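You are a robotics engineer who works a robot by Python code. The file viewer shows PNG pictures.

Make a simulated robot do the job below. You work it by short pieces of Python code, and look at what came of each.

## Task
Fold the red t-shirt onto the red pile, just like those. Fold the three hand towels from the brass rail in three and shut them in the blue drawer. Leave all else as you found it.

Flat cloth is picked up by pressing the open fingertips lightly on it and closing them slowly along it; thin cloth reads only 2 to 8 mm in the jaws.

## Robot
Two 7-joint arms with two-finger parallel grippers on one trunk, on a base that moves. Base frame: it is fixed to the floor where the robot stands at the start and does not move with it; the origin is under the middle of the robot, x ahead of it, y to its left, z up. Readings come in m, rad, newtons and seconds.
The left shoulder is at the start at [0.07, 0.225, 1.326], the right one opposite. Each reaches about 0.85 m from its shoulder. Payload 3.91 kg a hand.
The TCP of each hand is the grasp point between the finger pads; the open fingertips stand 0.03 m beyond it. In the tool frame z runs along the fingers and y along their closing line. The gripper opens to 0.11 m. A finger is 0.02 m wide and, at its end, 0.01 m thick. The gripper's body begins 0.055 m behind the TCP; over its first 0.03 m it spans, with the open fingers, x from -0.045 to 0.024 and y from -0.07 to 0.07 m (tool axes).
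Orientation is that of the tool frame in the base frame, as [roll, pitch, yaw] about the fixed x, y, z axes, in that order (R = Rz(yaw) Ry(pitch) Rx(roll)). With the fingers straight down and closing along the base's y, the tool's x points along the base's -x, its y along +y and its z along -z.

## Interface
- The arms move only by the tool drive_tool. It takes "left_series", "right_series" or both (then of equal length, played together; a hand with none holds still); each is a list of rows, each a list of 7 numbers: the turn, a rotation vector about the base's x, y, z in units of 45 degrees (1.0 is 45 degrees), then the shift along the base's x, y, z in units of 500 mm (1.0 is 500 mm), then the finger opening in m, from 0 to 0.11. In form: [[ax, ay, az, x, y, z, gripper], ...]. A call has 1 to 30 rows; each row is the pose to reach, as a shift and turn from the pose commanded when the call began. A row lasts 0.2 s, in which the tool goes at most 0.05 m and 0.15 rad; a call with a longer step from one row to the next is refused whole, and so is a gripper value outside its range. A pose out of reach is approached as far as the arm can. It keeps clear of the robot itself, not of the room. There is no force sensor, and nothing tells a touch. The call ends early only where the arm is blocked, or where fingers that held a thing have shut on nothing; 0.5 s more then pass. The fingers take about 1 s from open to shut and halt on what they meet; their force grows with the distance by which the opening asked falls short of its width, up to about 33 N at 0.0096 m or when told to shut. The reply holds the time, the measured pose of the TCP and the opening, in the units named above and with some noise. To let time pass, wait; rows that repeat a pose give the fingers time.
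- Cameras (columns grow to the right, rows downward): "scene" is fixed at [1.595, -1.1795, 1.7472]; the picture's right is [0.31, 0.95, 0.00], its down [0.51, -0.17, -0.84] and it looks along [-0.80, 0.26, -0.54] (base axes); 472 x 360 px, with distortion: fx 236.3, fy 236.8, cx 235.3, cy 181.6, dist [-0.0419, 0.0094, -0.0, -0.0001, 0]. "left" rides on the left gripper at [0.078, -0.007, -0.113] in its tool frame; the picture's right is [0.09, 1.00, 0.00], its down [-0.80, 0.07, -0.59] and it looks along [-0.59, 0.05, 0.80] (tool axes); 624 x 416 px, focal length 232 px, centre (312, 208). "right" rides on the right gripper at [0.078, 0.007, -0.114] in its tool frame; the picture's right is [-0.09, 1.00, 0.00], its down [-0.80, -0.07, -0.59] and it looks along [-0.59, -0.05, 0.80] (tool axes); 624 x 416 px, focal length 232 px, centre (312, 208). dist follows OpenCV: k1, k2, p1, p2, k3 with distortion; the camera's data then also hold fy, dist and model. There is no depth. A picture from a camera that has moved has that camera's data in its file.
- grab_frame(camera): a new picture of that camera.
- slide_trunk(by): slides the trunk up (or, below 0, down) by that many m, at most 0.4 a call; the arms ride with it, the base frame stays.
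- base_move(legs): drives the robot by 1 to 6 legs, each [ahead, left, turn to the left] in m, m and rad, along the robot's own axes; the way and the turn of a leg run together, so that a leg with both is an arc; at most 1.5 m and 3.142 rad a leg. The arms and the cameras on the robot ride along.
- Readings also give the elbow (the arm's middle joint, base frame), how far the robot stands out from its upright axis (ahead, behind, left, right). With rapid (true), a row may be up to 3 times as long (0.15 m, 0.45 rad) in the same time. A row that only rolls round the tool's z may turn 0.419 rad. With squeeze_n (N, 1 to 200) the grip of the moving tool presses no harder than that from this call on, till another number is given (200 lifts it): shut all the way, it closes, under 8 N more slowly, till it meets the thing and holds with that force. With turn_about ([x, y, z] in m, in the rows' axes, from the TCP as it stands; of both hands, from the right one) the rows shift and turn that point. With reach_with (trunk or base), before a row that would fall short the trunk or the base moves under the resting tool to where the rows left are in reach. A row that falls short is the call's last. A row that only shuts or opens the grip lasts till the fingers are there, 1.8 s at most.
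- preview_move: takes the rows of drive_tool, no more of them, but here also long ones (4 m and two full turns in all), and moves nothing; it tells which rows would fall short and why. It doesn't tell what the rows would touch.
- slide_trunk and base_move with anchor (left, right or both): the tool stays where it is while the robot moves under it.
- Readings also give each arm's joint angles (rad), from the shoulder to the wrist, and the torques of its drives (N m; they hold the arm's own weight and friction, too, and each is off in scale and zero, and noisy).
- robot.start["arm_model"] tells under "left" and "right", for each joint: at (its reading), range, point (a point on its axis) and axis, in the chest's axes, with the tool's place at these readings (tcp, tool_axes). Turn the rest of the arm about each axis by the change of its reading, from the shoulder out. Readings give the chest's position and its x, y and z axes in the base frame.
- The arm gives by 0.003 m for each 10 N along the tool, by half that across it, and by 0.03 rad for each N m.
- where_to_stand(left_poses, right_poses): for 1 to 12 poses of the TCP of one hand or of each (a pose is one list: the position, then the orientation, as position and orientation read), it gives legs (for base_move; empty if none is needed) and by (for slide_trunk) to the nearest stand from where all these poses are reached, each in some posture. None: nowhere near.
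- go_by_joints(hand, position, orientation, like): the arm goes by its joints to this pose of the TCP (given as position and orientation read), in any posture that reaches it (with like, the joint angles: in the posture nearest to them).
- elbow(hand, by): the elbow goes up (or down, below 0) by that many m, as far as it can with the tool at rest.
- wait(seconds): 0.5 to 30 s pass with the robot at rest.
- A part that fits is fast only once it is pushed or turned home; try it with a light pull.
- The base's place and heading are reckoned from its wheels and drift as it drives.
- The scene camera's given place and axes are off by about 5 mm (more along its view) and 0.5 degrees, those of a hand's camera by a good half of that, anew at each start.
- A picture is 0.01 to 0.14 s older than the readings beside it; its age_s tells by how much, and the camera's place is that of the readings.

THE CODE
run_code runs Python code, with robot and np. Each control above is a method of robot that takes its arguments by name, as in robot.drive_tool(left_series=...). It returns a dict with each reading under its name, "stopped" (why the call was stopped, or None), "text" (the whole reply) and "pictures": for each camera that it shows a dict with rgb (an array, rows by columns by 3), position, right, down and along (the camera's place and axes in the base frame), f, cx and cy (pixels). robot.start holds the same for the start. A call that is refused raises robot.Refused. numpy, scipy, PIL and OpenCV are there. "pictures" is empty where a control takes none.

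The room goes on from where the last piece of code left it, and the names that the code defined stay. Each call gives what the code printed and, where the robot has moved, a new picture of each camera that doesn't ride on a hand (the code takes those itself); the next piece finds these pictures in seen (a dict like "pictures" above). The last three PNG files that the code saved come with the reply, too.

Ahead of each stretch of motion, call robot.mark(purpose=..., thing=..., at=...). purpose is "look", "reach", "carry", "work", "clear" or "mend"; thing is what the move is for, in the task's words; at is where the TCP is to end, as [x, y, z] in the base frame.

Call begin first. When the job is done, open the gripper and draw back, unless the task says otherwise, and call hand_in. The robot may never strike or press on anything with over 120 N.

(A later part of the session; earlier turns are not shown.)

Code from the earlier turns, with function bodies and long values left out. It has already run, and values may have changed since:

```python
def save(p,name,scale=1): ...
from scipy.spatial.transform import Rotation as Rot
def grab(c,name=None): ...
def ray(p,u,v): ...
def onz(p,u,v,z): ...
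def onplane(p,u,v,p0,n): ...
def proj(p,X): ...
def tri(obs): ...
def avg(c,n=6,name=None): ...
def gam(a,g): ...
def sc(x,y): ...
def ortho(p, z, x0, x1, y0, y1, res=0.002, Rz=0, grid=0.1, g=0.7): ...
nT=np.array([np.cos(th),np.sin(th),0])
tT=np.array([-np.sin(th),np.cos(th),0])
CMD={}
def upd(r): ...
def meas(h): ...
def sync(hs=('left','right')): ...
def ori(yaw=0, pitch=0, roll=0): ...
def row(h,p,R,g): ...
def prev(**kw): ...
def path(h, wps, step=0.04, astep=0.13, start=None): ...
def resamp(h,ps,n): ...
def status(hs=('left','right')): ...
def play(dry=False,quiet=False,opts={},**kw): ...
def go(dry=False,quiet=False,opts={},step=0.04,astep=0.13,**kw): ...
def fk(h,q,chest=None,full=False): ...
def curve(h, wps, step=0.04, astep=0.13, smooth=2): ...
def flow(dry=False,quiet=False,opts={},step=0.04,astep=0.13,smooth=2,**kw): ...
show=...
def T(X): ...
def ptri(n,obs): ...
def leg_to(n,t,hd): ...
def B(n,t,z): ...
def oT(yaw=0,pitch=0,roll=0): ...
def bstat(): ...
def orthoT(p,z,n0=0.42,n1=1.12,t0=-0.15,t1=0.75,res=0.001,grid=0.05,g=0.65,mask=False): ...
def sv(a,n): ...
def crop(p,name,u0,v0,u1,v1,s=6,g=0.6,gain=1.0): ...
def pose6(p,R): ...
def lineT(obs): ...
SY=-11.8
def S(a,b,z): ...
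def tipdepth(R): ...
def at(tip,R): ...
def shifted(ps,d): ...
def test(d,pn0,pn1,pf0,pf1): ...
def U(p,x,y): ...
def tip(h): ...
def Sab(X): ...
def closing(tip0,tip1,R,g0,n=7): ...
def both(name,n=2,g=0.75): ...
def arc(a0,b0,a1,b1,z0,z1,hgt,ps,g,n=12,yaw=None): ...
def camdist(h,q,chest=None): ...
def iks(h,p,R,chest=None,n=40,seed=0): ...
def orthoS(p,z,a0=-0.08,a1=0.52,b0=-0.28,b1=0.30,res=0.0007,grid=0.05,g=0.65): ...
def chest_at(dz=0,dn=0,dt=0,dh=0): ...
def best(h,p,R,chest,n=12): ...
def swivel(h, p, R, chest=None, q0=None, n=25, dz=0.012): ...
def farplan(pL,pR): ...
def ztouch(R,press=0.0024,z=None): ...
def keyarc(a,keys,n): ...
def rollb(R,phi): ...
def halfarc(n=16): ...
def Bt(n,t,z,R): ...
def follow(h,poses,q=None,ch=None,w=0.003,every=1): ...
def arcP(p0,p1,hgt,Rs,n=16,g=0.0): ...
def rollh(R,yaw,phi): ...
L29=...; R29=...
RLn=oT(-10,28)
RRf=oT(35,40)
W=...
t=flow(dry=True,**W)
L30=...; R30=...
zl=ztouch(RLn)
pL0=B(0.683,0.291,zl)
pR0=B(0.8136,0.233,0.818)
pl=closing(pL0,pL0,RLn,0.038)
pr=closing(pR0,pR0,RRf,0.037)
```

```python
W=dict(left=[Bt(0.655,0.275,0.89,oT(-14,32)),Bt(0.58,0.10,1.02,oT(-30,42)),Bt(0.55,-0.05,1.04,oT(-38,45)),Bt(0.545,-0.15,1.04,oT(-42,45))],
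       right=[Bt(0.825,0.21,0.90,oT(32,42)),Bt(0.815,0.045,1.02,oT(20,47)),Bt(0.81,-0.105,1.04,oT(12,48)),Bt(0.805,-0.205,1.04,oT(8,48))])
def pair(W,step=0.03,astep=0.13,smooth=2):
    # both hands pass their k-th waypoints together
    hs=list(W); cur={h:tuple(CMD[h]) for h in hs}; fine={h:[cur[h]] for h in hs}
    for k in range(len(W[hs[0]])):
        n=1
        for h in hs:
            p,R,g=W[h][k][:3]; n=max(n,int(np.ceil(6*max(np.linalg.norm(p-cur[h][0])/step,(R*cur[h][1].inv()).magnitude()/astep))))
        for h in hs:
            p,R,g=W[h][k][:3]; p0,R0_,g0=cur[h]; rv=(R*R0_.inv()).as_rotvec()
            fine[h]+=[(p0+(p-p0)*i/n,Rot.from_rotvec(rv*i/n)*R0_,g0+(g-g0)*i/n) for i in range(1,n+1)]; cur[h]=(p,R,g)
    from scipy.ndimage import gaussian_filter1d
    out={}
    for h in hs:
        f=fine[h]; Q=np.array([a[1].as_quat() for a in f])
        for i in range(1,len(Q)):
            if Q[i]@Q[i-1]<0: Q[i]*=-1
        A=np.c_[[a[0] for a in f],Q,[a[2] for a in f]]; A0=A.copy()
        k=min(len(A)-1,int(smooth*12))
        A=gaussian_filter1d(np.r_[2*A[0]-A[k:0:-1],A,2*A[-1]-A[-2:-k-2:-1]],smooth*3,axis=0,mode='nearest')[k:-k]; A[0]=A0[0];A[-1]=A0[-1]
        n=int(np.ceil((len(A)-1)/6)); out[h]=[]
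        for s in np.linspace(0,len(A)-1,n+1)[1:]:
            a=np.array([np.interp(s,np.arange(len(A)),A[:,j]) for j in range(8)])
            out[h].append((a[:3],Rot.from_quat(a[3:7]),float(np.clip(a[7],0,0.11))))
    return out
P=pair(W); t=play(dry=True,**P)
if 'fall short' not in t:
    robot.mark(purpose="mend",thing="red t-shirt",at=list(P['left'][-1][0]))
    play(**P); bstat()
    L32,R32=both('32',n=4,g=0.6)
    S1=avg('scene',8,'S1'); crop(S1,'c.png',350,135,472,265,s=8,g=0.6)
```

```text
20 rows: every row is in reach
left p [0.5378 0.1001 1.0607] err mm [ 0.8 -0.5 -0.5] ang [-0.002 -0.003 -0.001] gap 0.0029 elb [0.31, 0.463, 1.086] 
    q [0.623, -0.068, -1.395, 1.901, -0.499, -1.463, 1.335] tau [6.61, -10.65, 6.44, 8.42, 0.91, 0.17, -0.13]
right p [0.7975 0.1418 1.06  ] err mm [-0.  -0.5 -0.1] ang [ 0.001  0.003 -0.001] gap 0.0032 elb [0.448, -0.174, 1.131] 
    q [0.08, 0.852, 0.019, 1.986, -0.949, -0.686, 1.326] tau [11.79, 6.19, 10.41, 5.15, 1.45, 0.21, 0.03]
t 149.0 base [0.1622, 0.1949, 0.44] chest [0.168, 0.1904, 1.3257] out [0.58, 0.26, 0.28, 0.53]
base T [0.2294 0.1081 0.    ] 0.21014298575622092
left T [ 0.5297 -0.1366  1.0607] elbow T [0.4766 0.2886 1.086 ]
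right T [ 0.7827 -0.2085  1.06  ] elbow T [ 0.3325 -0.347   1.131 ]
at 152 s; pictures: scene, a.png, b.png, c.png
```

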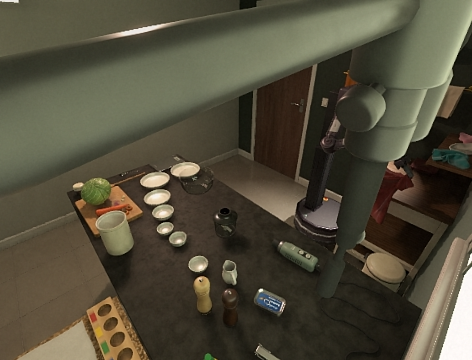

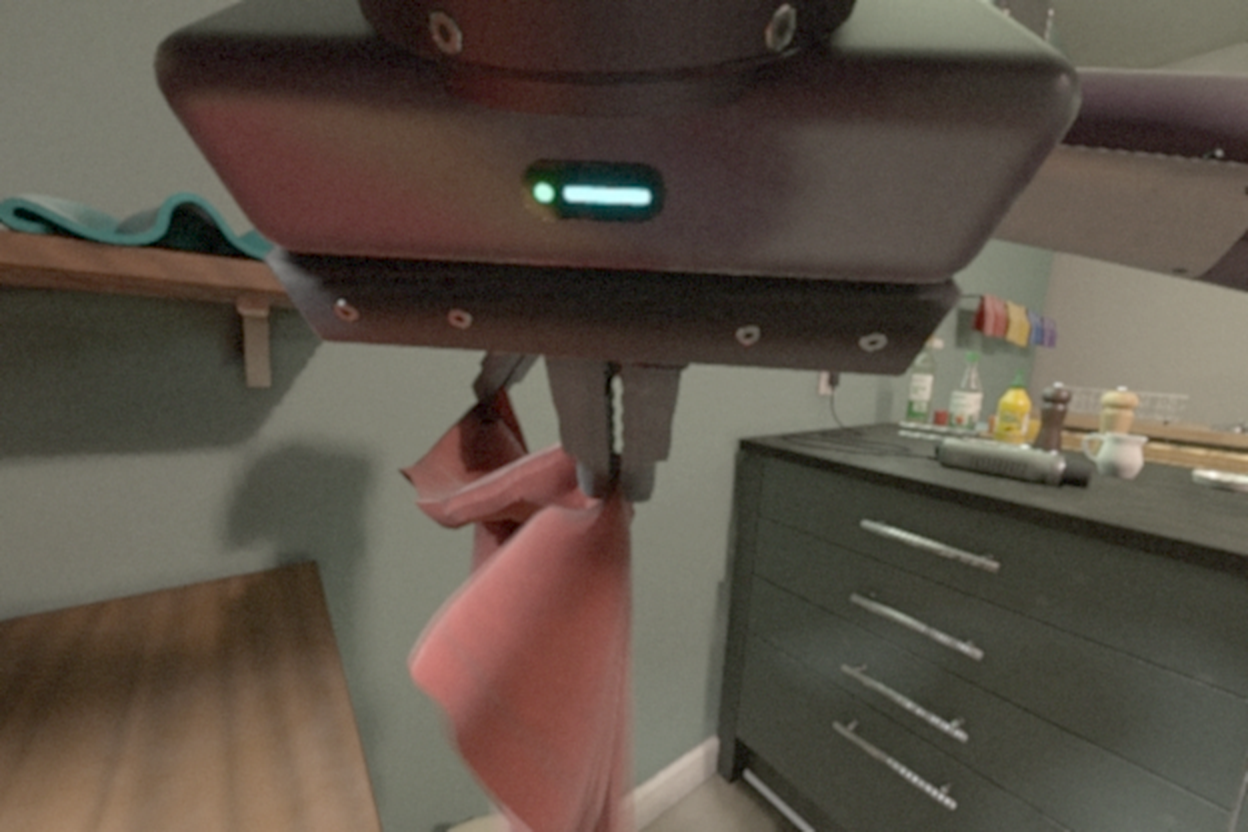

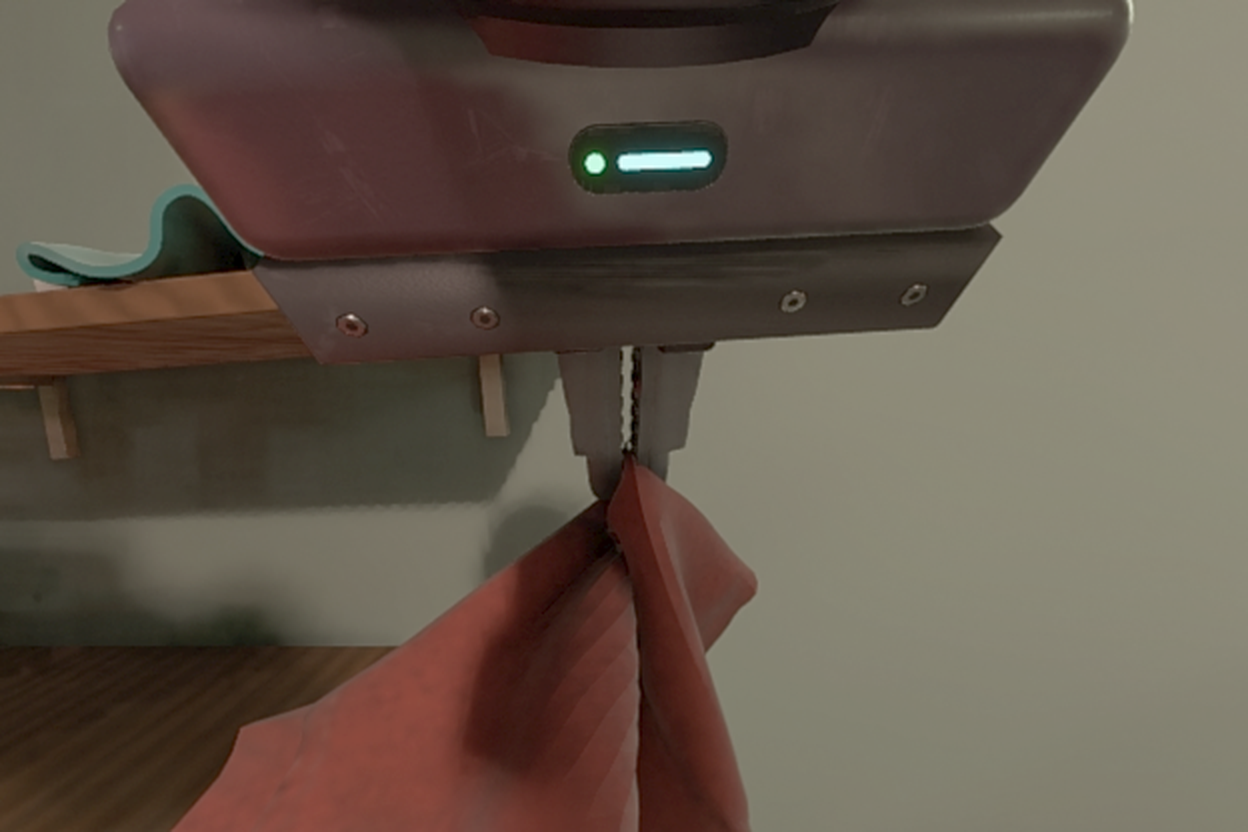

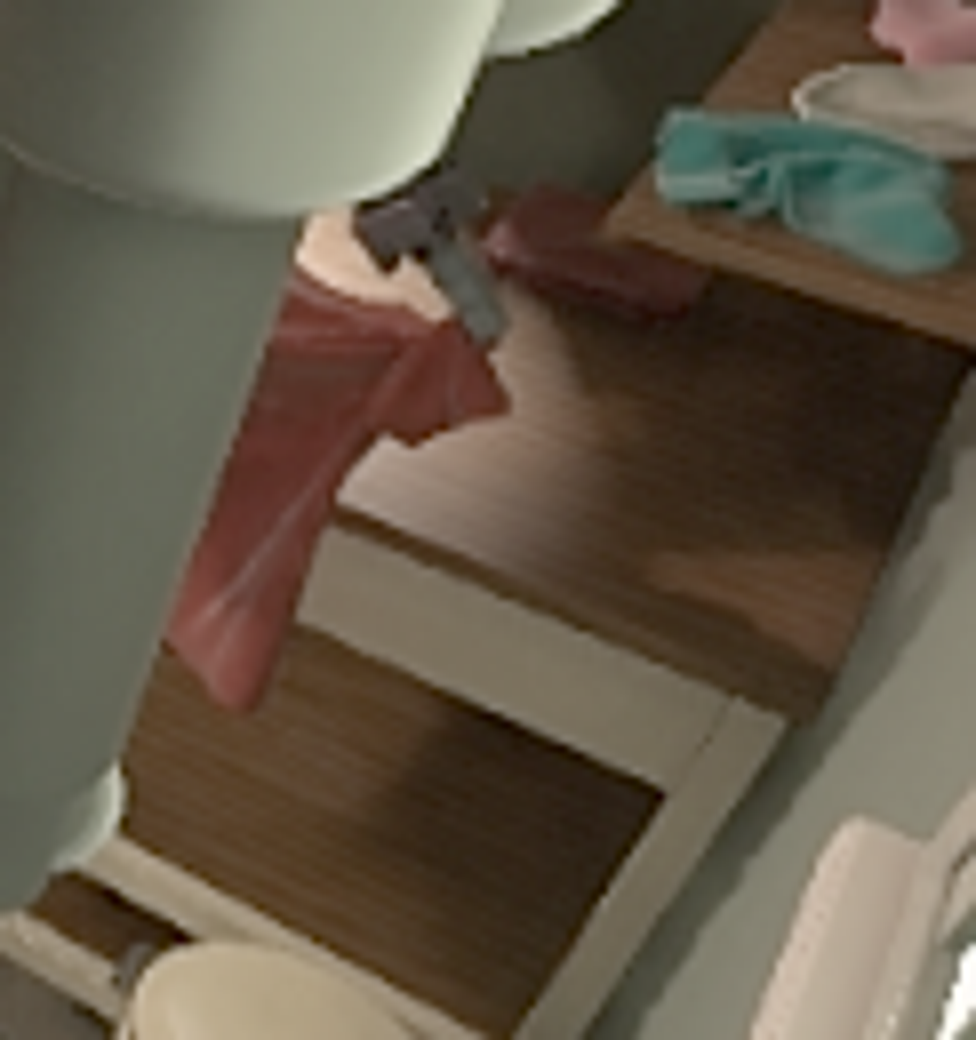

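```python
def sc2(x,y,u0=350,v0=135,s=8,p=None): return (p or S1,u0+(x+.5)/s-.5,v0+(y+.5)/s-.5)
print([T(onplane(*sc2(x,y),tT*-0.2,tT)).round(3) for x,y in [(490,345),(245,710),(170,640),(510,405),(410,445)]])
ptri('collar tip far',[U(L32,400,470),U(R32,240,727)])
L32=grab('left');show(L32,'a.png',rot=2,g=0.6)
S1=avg('scene',8,'S1'); crop(S1,'c.png',310,135,442,265,s=8,g=0.5)
```

```text
[array([ 0.809, -0.2  ,  1.035]), array([ 0.759, -0.2  ,  0.645]), array([ 0.685, -0.2  ,  0.677]), array([ 0.836, -0.2  ,  0.995]), array([ 0.788, -0.2  ,  0.936])]
collar tip far [0.7182 0.2002 1.0004] T [ 0.7355 -0.1221  1.0004] [array([1. , 1.9]), array([-1. , -6.2])]
at 152 s; pictures: a.png, c.png
```

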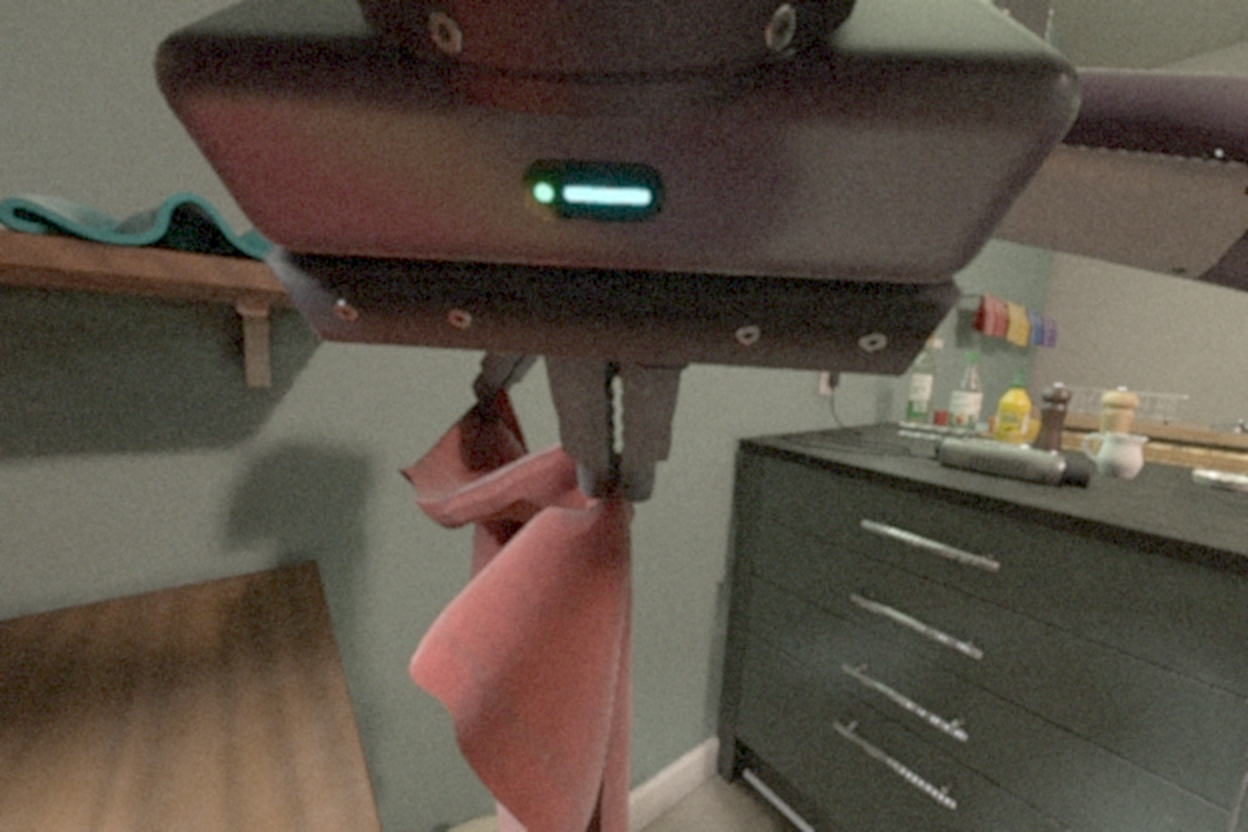

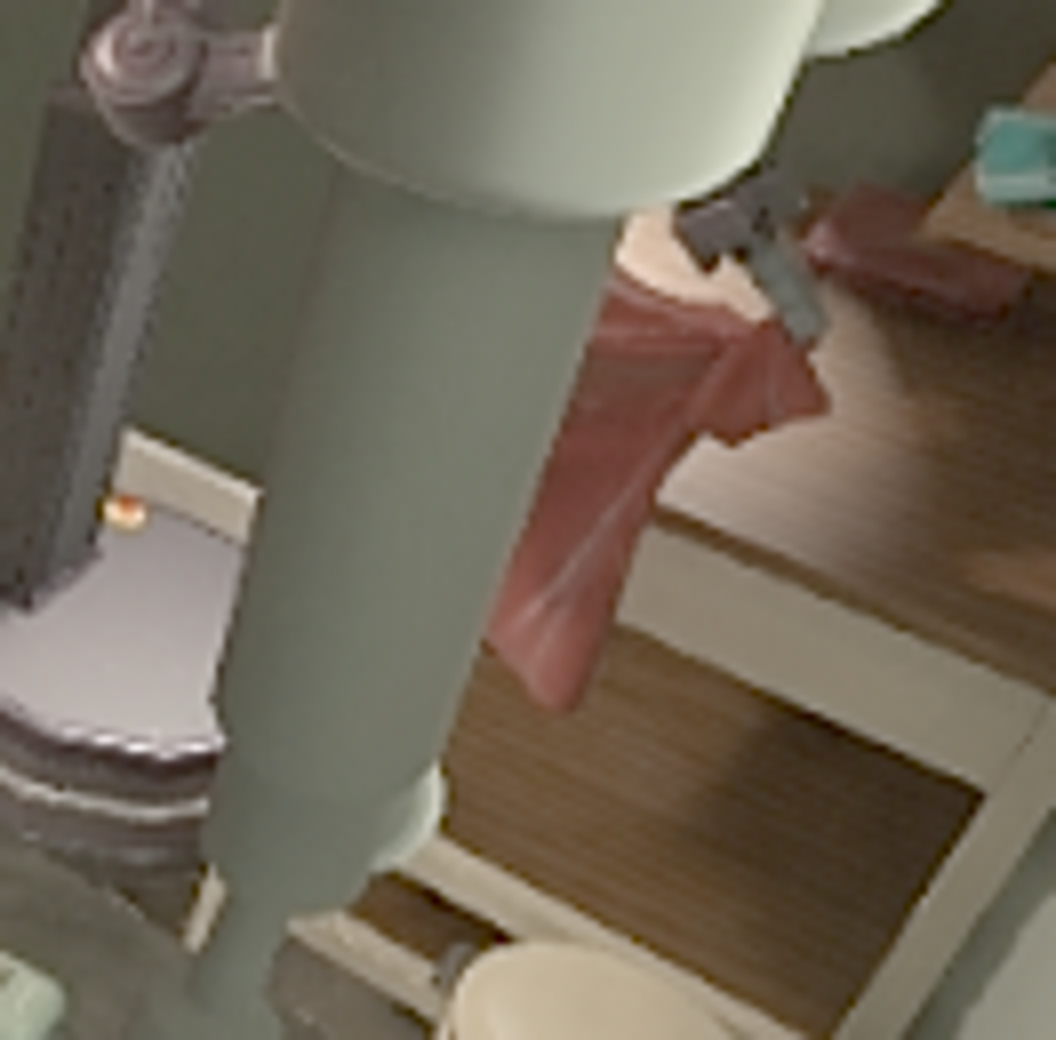

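```python
def Sp(a,b,z,R,g=0.0): return (at(S(a,b,z),R),R,g)
def dragplan(bL,bR,aE):
  return dict(left=[Sp(-0.11,bL,0.93,oT(-35,42)),Sp(-0.04,bL,0.855,oT(-28,38)),Sp(0.15,bL,0.84,oT(-15,34)),Sp(aE,bL,0.83,oT(-8,32))],
       right=[Sp(-0.11,bR,0.93,oT(8,45)),Sp(-0.04,bR,0.855,oT(10,42)),Sp(0.15,bR,0.84,oT(20,44)),Sp(aE,bR,0.83,oT(30,46))])
for bL,bR in [(-0.145,0.148),(-0.16,0.133)]:
    P=pair(dragplan(bL,bR,0.375),step=0.028); t=play(dry=True,**P)
```

```text
23 rows: left hand would fall short: row 2, 3, 4, 5, 6, 7, 8, 9, 10, 11, 12 (row 2: the arm would meet the robot's body; short by 0.011 m and 0.017 rad; another posture of the arm reaches the last pose; with reach_with the robot looks for a place from which the rows are in reach)
right hand would fall short: row 23 (row 23: the arm would meet the robot's body; short by 0.028 m and 0.017 rad; the last pose is in reach with the trunk moved by -0.15 m; with reach_with the robot looks for a place from which the rows are in reach)
24 rows: left hand would fall short: row 2, 3, 4, 5, 6, 7, 8, 9, 10, 11, 12, 13, 14, 15 (row 2: the arm would meet the robot's body; short by 0.017 m and 0.017 rad; another posture of the arm reaches the last pose; with reach_with the robot looks for a place from which the rows are in reach)
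right hand would fall short: row 24 (row 24: the arm would meet the robot's body; short by 0.009 m and 0.0 rad; the last pose is in reach with the trunk moved by -0.15 m; with reach_with the robot looks for a place from which the rows are in reach)
at 152 s; pictures: scene
```

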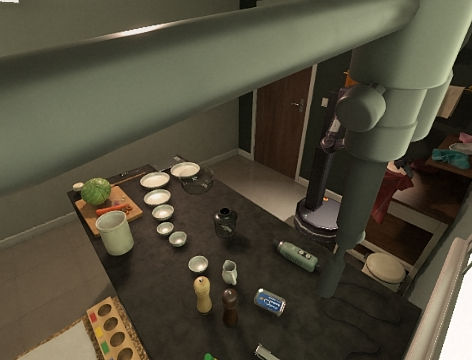

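```python
def dragplan(bL,bR,aE,y0,p0):
  return dict(left=[Sp(-0.09,bL,0.88,oT(y0,p0)),Sp(-0.03,bL,0.85,oT(y0+2,p0-3)),Sp(0.15,bL,0.84,oT(-25,32)),Sp(aE,bL,0.83,oT(-8,30))],
       right=[Sp(-0.09,bR,0.88,oT(8,45)),Sp(-0.03,bR,0.85,oT(10,42)),Sp(0.15,bR,0.84,oT(20,44)),Sp(aE,bR,0.83,oT(30,46))])
def up(W,dz): return {h:[(p+np.array([0,0,dz]),R,g) for p,R,g in v] for h,v in W.items()}
for y0,p0 in [(-48,42),(-55,40),(-45,35)]:
    P=pair(up(dragplan(-0.15,0.143,0.375,y0,p0),0.12),step=0.028); t=play(dry=True,**P)
```

```text
20 rows: left hand would fall short: row 3, 4 (row 3: the arm would meet the robot's body; short by 0.018 m and 0.017 rad; another posture of the arm reaches the last pose; with reach_with the robot looks for a place from which the rows are in reach)
20 rows: every row is in reach
20 rows: every row is in reach
at 152 s; pictures: scene
```

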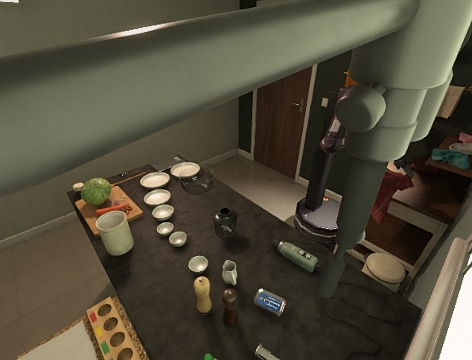

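```python
robot.mark(purpose="mend",thing="red t-shirt",at=list(S(0.375,-0.15,0.856)))
r=robot.slide_trunk(by=-0.12); upd(r); sync()
P=pair(dragplan(-0.15,0.143,0.375,-46,35),step=0.025); t=play(dry=True,**P)
if 'fall short' not in t:
    play(**P); bstat()
    L33,R33=both('33',n=4,g=0.6)
    S1=avg('scene',8,'S1'); crop(S1,'c.png',370,135,472,225,s=8,g=0.6)
```

```text
22 rows: every row is in reach
left p [0.3773 0.5718 0.8561] err mm [0.  0.9 0.1] ang [-0.001 -0.001 -0.001] gap 0.003 elb [-0.009, 0.485, 0.947] 
    q [-0.449, 0.367, 0.342, 2.396, -1.389, -1.005, 1.344] tau [1.27, 4.01, 3.03, 7.71, 1.01, 0.05, -0.12]
right p [0.6649 0.6251 0.8496] err mm [ 0.3  0.7 -1.2] ang [ 0.  0. -0.] gap 0.0032 elb [0.496, 0.165, 1.011] 
    q [0.81, -0.15, -1.0, 0.958, -0.258, -0.794, 0.834] tau [19.5, -6.72, 6.69, 7.62, 1.03, 0.75, -0.07]
t 158.9 base [0.1622, 0.1949, 0.44] chest [0.166, 0.1938, 1.2053] out [0.67, 0.26, 0.41, 0.29]
base T [0.2294 0.1081 0.    ] 0.21014298575622092
left T [0.5836 0.3588 0.8561] elbow T [0.1968 0.4434 0.947 ]
right T [0.8668 0.2855 0.8496] elbow T [ 0.5193 -0.0601  1.011 ]
at 159 s; pictures: scene, a.png, b.png, c.png
```

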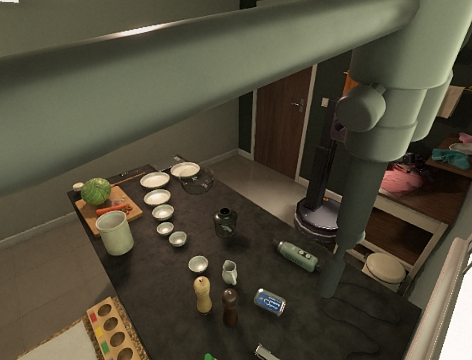

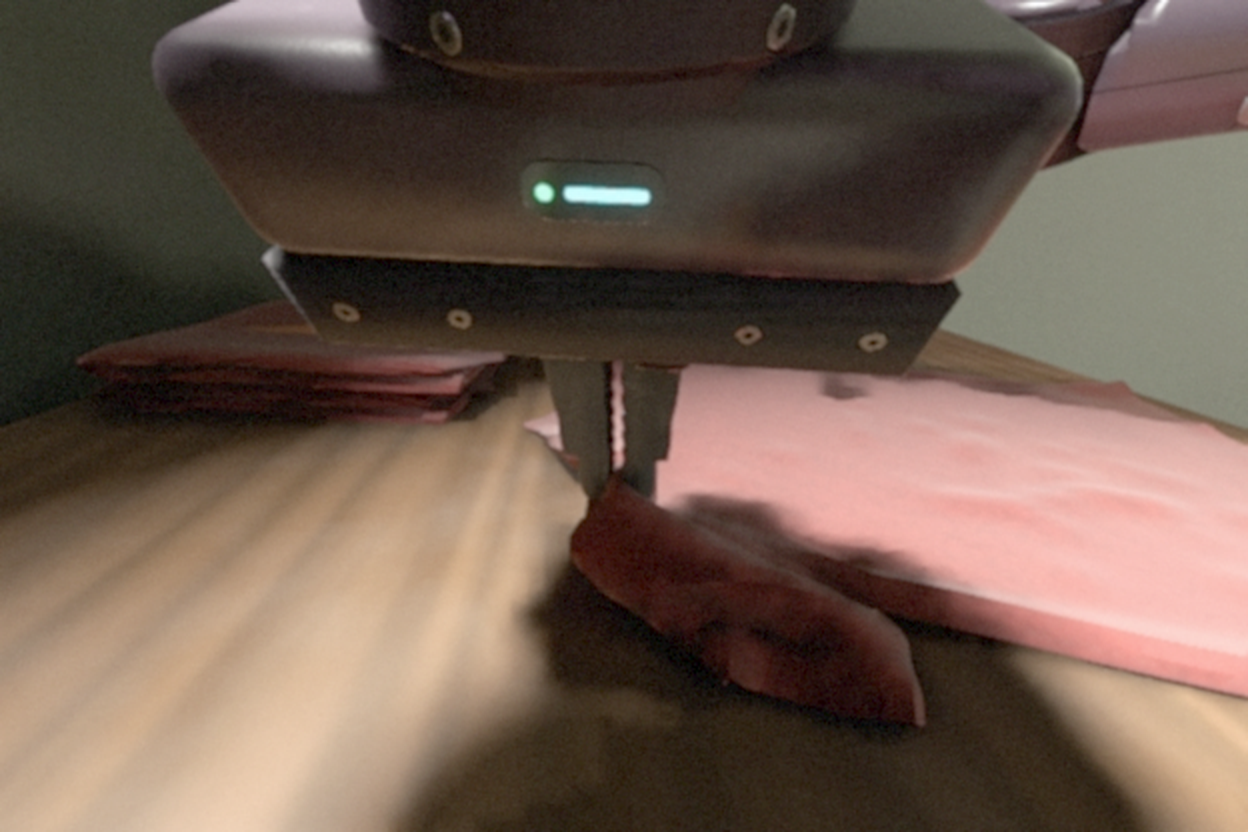

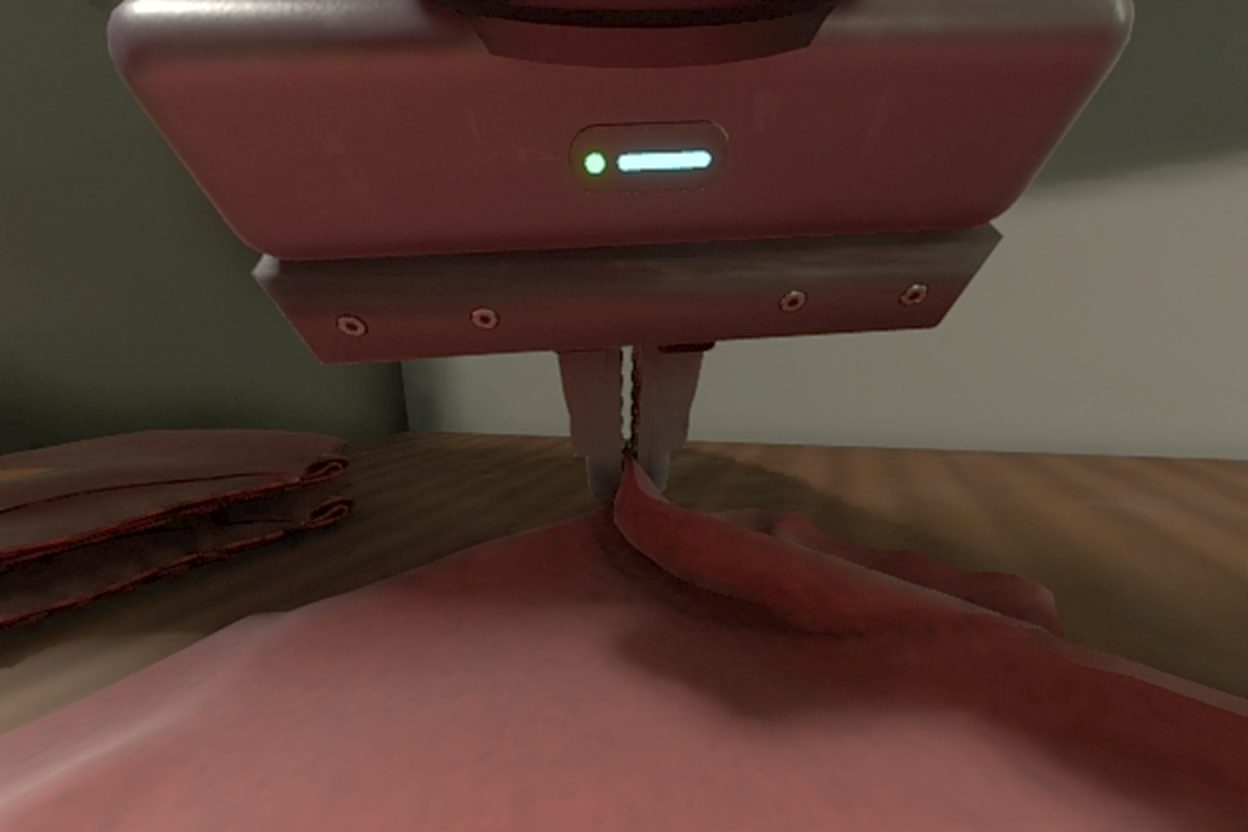

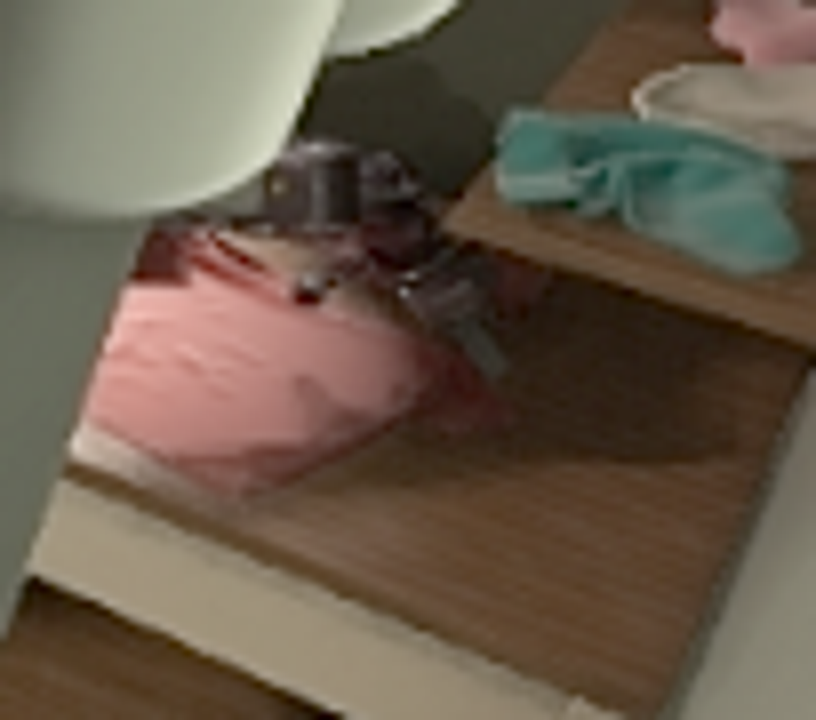

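```python
print([T(onz(*sc2(x,y,370),0.803)).round(3) for x,y in [(235,497),(90,420)]],[Sab(onz(*sc2(x,y,370),0.803)).round(3) for x,y in [(235,497),(90,420)]])
robot.mark(purpose="clear",thing="red t-shirt",at=list(B(0.58,0.3,0.98)))
go(left=[Sp(0.382,-0.151,0.822,oT(-8,30),0.02),Sp(0.385,-0.153,0.824,oT(-8,30),0.045)],right=[Sp(0.382,0.144,0.824,oT(30,46),0.02),Sp(0.385,0.146,0.826,oT(30,46),0.045)],quiet=True)
go(left=[Sp(0.385,-0.153,0.83,oT(-8,30),0.05)],right=[Sp(0.385,0.146,0.832,oT(30,46),0.05)],quiet=True)
W=dict(left=[Sp(0.385,-0.16,0.89,oT(-12,34),0.07),Sp(0.33,-0.17,0.96,oT(-20,42),0.11)],right=[Sp(0.36,0.125,0.89,oT(28,46),0.07),Sp(0.06,-0.06,0.97,oT(10,40),0.11)])
P=pair(W,step=0.04); t=play(dry=True,**P)
if 'fall short' not in t:
    play(**P); bstat()
    L34,R34=both('34',n=4,g=0.7)
    sv(np.concatenate([orthoS(L34,0.804,res=0.001),orthoS(R34,0.804,res=0.001)],1),'c.png')
```

```text
[array([ 0.778, -0.045,  0.803]), array([ 0.647, -0.012,  0.803])] [array([0.02 , 0.108, 0.803]), array([ 0.025, -0.027,  0.803])]
11 rows: left hand would fall short: row 2, 3, 4, 5, 6, 7, 8, 9, 10, 11 (row 2: joint 4, 5 at its end (1 is at the shoulder); short by 0.009 m and 0.017 rad; the last pose is in reach with the trunk moved by 0.15 m; with reach_with the robot looks for a place from which the rows are in reach)
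at 162 s; pictures: scene
```

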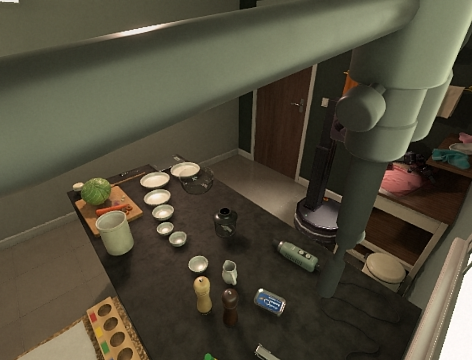

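```python
W=dict(right=[Sp(0.365,0.135,0.865,oT(28,46),0.06),Sp(0.06,-0.10,0.865,oT(5,30),0.11)])
P=pair(W,step=0.04); t=play(dry=True,**P)
if 'fall short' not in t:
    play(**P,quiet=True)
    r=robot.slide_trunk(by=0.12); upd(r); sync(); bstat()
    L34,R34=both('34',n=4,g=0.7)
    sv(np.concatenate([orthoS(L34,0.804,res=0.001),orthoS(R34,0.804,res=0.001)],1),'c.png')
```

```text
11 rows: every row is in reach
base T [0.2294 0.1081 0.    ] 0.21014298575622092
left T [0.583  0.3694 0.9758] elbow T [0.1933 0.4737 1.084 ]
right T [0.5688 0.0364 1.0097] elbow T [ 0.3026 -0.2669  1.062 ]
at 167 s; pictures: scene, a.png, b.png, c.png
```

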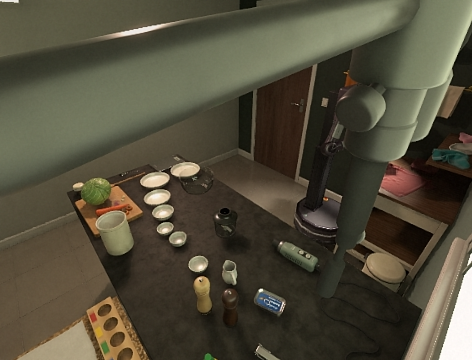

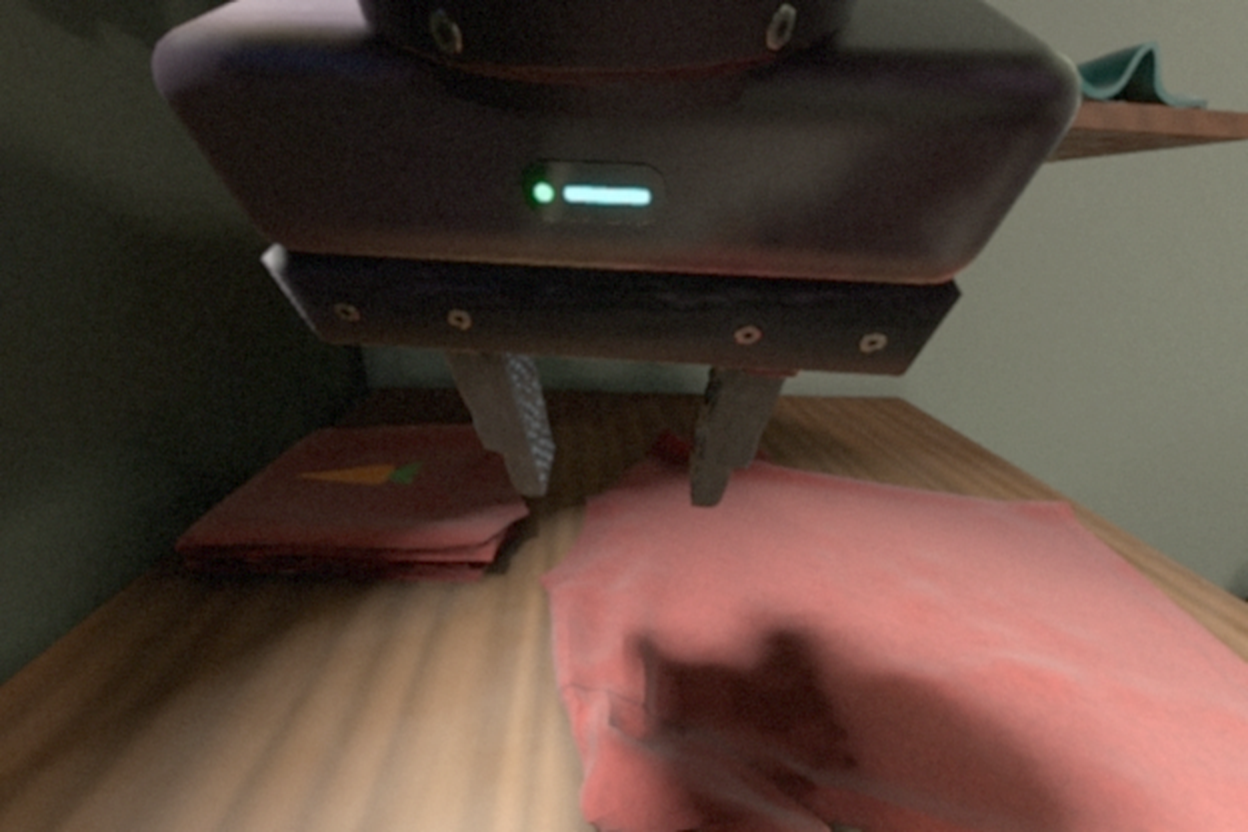

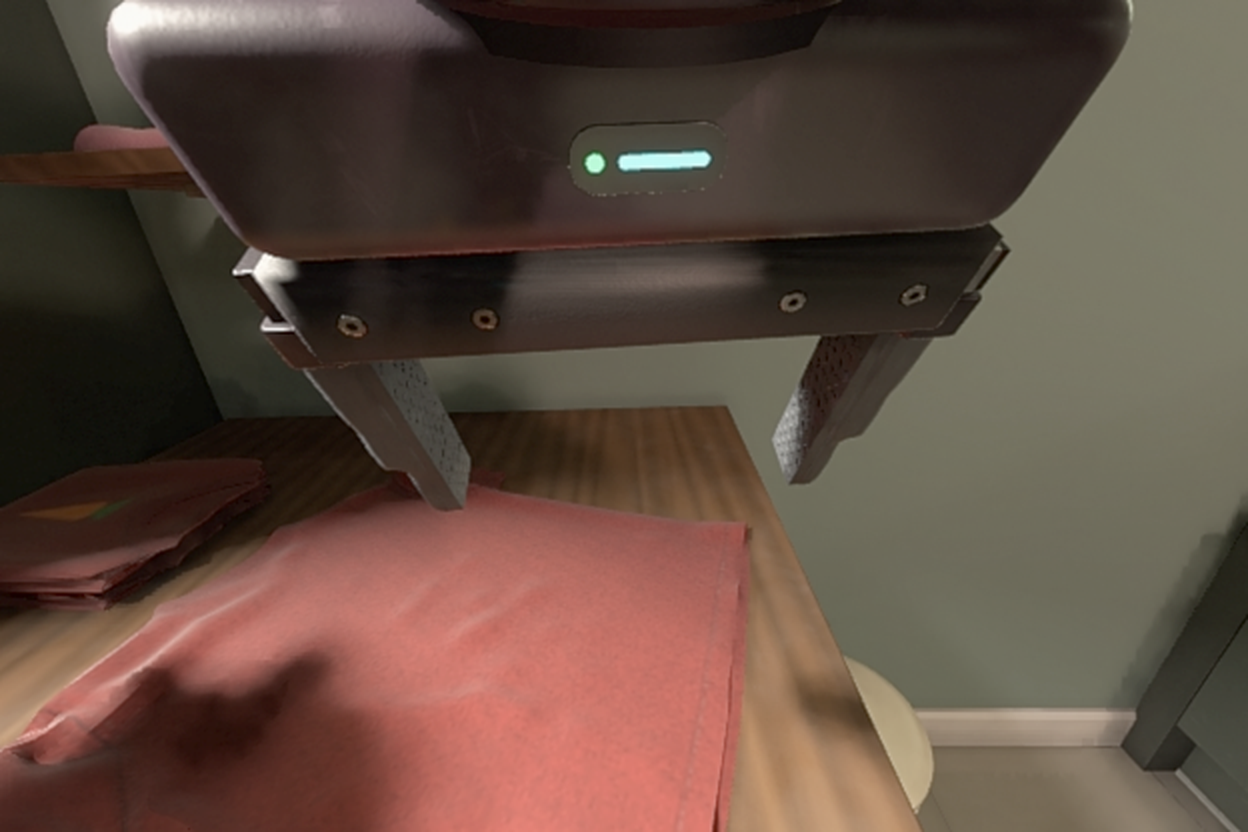

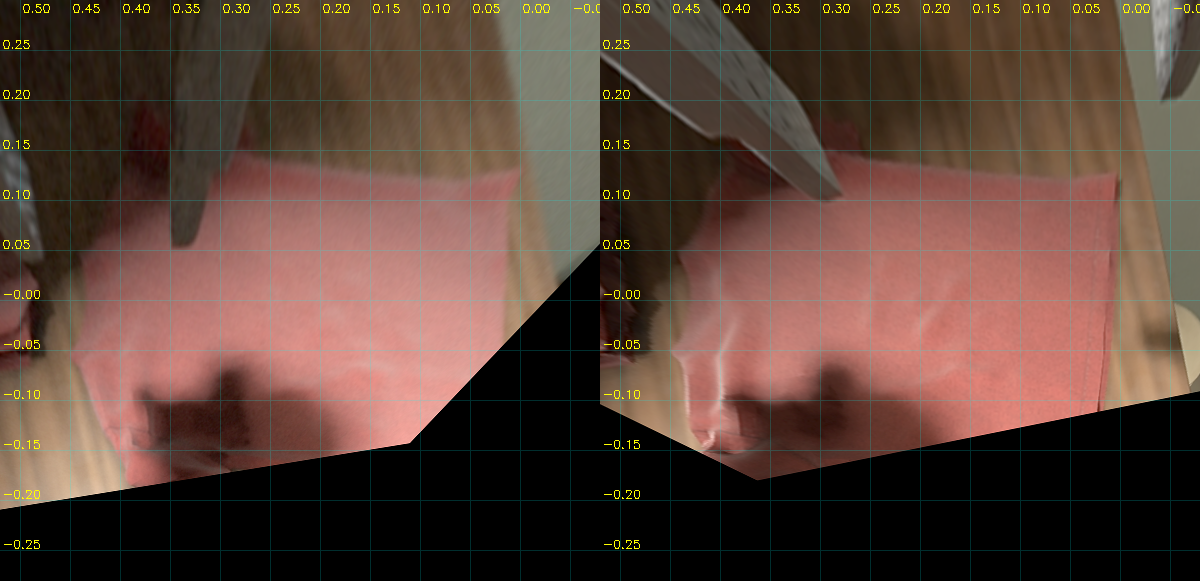

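```python
Rn=oT(SY,32)
W=dict(left=[Sp(0.31,-0.225,0.90,Rn,0.042)],right=[Sp(0.05,-0.17,0.90,Rn,0.042)])
P=pair(W,step=0.04); t=play(dry=True,**P)
if 'fall short' not in t:
    robot.mark(purpose="reach",thing="red t-shirt",at=list(S(0.31,-0.225,0.83)))
    play(**P); bstat()
    L35,R35=both('35',n=4,g=0.7)
    sv(np.concatenate([orthoS(L35,0.804,0.1,0.5,-0.3,0.0,res=0.0006,grid=0.02),orthoS(R35,0.804,-0.08,0.32,-0.3,0.0,res=0.0006,grid=0.02)],1),'c.png')
```

```text
3 rows: every row is in reach
left p [0.3169 0.491  0.9256] err mm [-1.  -0.2  0.2] ang [0.002 0.004 0.004] gap 0.0426 elb [-0.12, 0.381, 1.17] 
    q [-1.075, 0.22, 0.033, 2.484, -0.178, -0.831, 0.185] tau [-3.54, -0.41, 0.16, 10.07, 0.29, 0.43, -0.15]
right p [0.4299 0.2502 0.9255] err mm [-0.8 -0.4  0.1] ang [-0.005 -0.003  0.006] gap 0.0426 elb [0.488, -0.09, 1.1] 
    q [0.435, 0.653, -1.496, 2.262, -0.494, -1.733, 2.173] tau [6.49, -0.81, 5.57, 7.4, 0.45, -0.37, -0.05]
t 168.1 base [0.1622, 0.1949, 0.44] chest [0.164, 0.1924, 1.326] out [0.3, 0.26, 0.35, 0.46]
base T [0.2294 0.1081 0.    ] 0.21014298575622092
left T [0.4947 0.3111 0.9256] elbow T [0.0523 0.396  1.17  ]
right T [0.4954 0.0451 0.9255] elbow T [ 0.4042 -0.2878  1.1   ]
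at 168 s; pictures: scene, a.png, b.png, c.png
```

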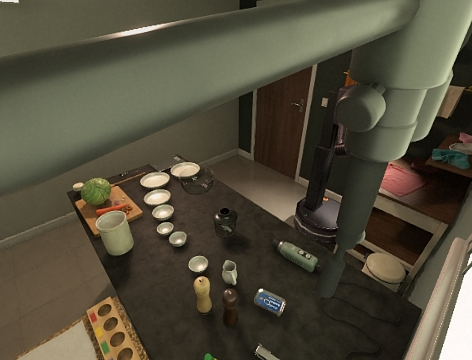

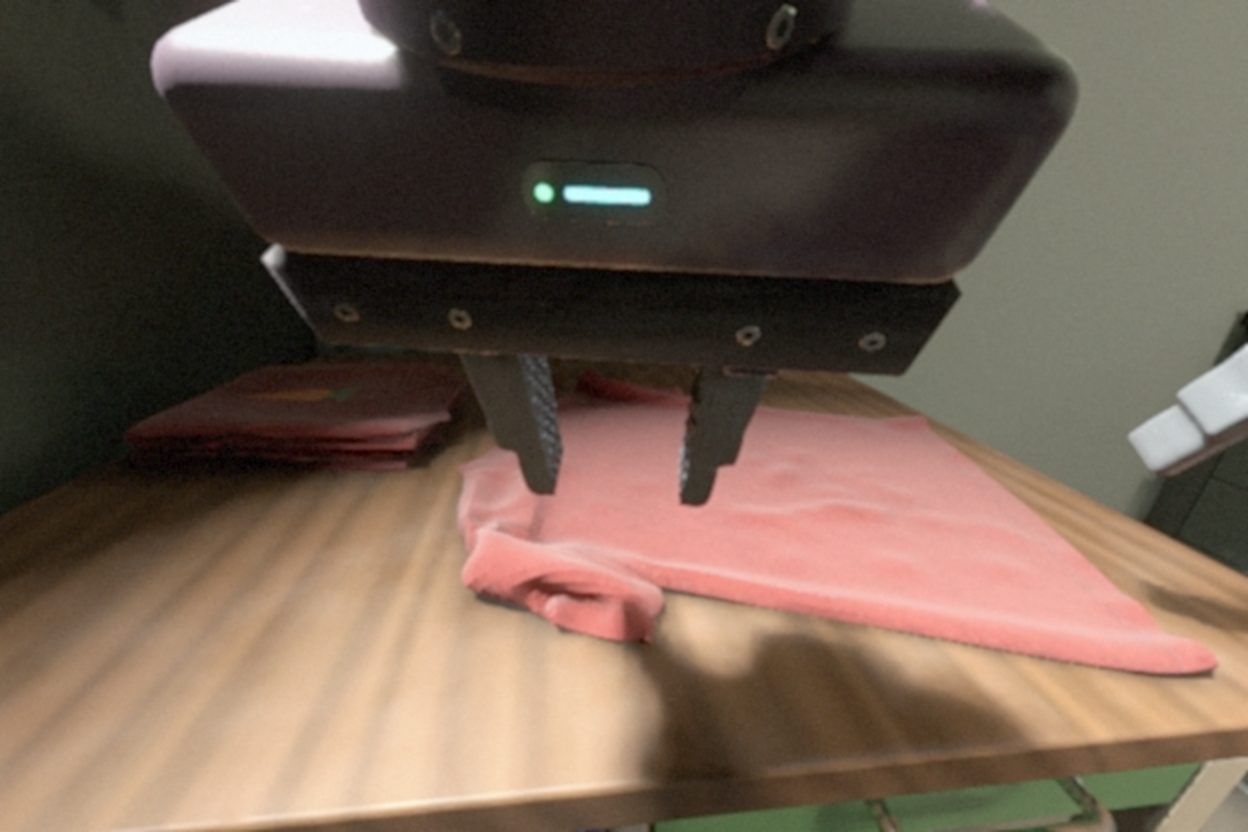

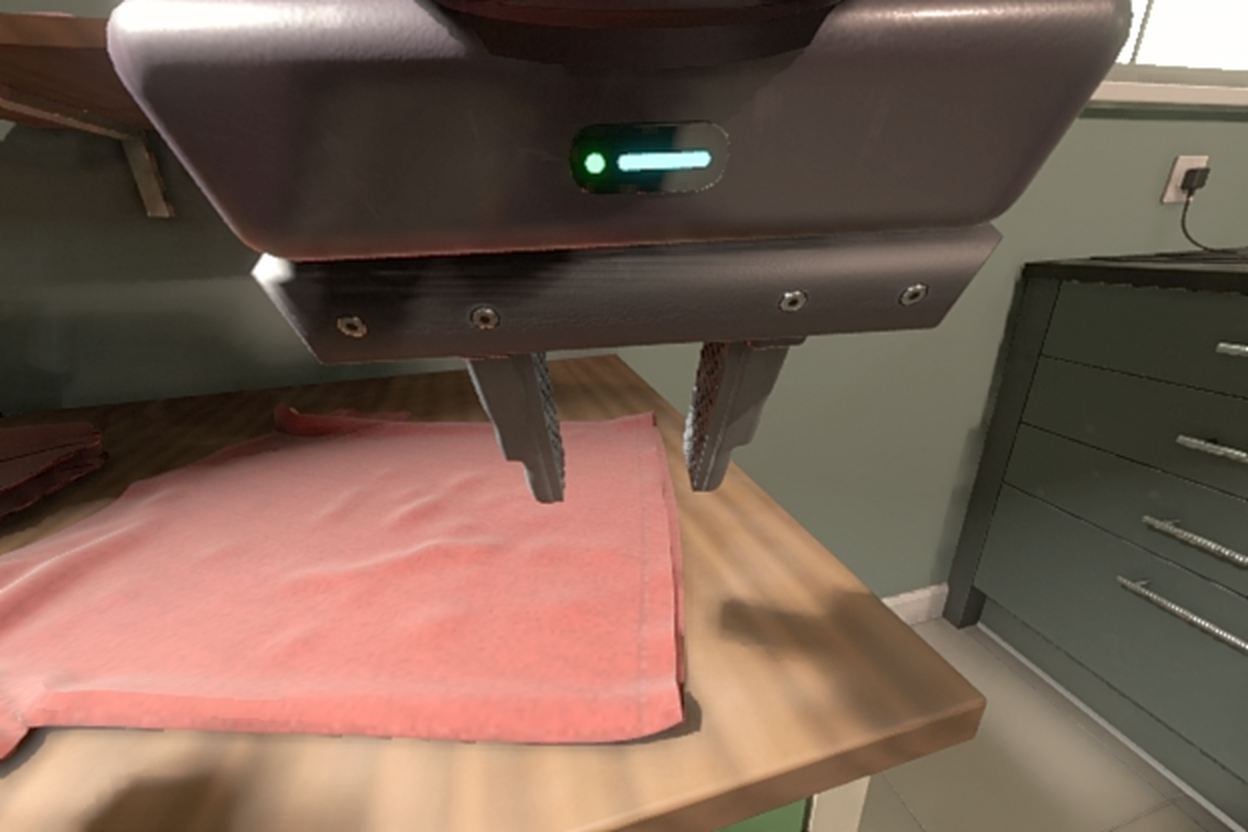

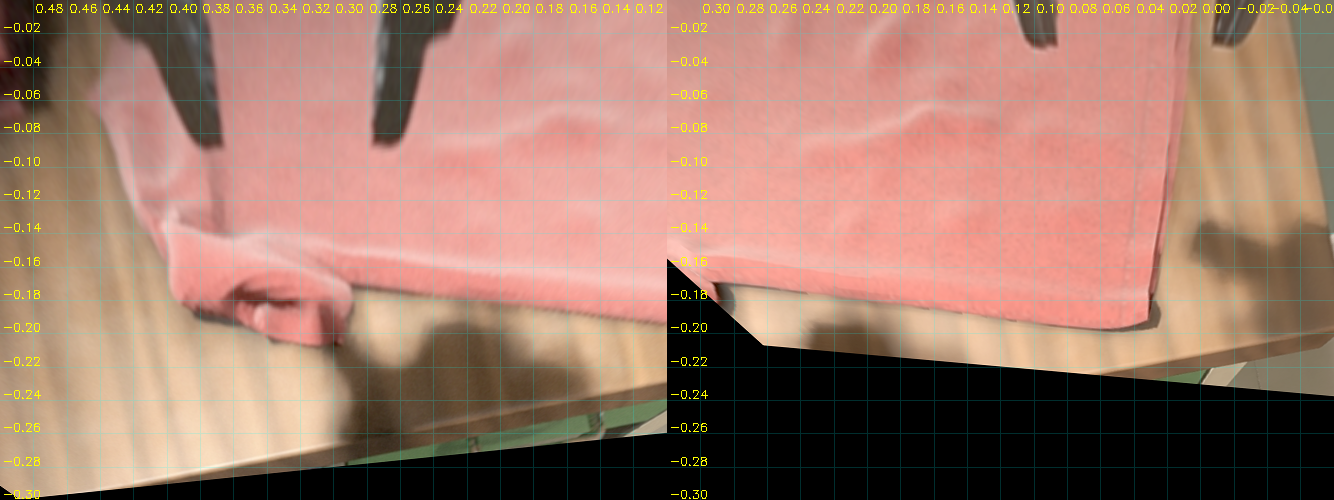

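```python
SO=np.array([0.6323,-0.0172]); ps=np.radians(17.3); SA=np.array([np.sin(ps),np.cos(ps)]); SB=np.array([np.cos(ps),-np.sin(ps)]); SY=-17.3
bW=SB[0]*nT+SB[1]*tT
sv(np.concatenate([orthoS(L35,0.806,0.15,0.5,-0.26,0.0,res=0.0005,grid=0.02),orthoS(R35,0.805,-0.06,0.2,-0.26,0.0,res=0.0005,grid=0.02)],1),'c.png')
crop(dict(rgb=np.rot90(avg('left',10)['rgb'],2)),'a.png',210,230,360,340,s=8,g=0.9)
aL,rL,aR,rR=0.315,0.170,0.037,0.149
for dz,pl1,pr1 in [(0,12,-8),(0.11,0,-15),(0.11,-6,-22)]:
    Rn=oT(SY,36)
    l=[Sp(aL,-rL,0.85,Rn),Sp(aL,-rL,0.805,Rn)]+keyarc(aL,[(0,-rL,0.807,36),(0.3,-0.158,0.835,27),(0.65,-0.125,0.863,12+pl1/3),(1,-0.088,0.872,pl1)],6)
    r=[Sp(aR,-rR,0.85,Rn),Sp(aR,-rR,0.805,Rn)]+keyarc(aR,[(0,-rR,0.807,36),(0.3,-0.141,0.828,22),(0.65,-0.119,0.851,8+pr1/2),(1,-0.094,0.858,pr1)],6)
    play(dry=True,**up(dict(left=l,right=r),-dz))
```

```text
8 rows: every row is in reach
8 rows: every row is in reach
8 rows: every row is in reach
at 168 s; pictures: scene, c.png, a.png
```

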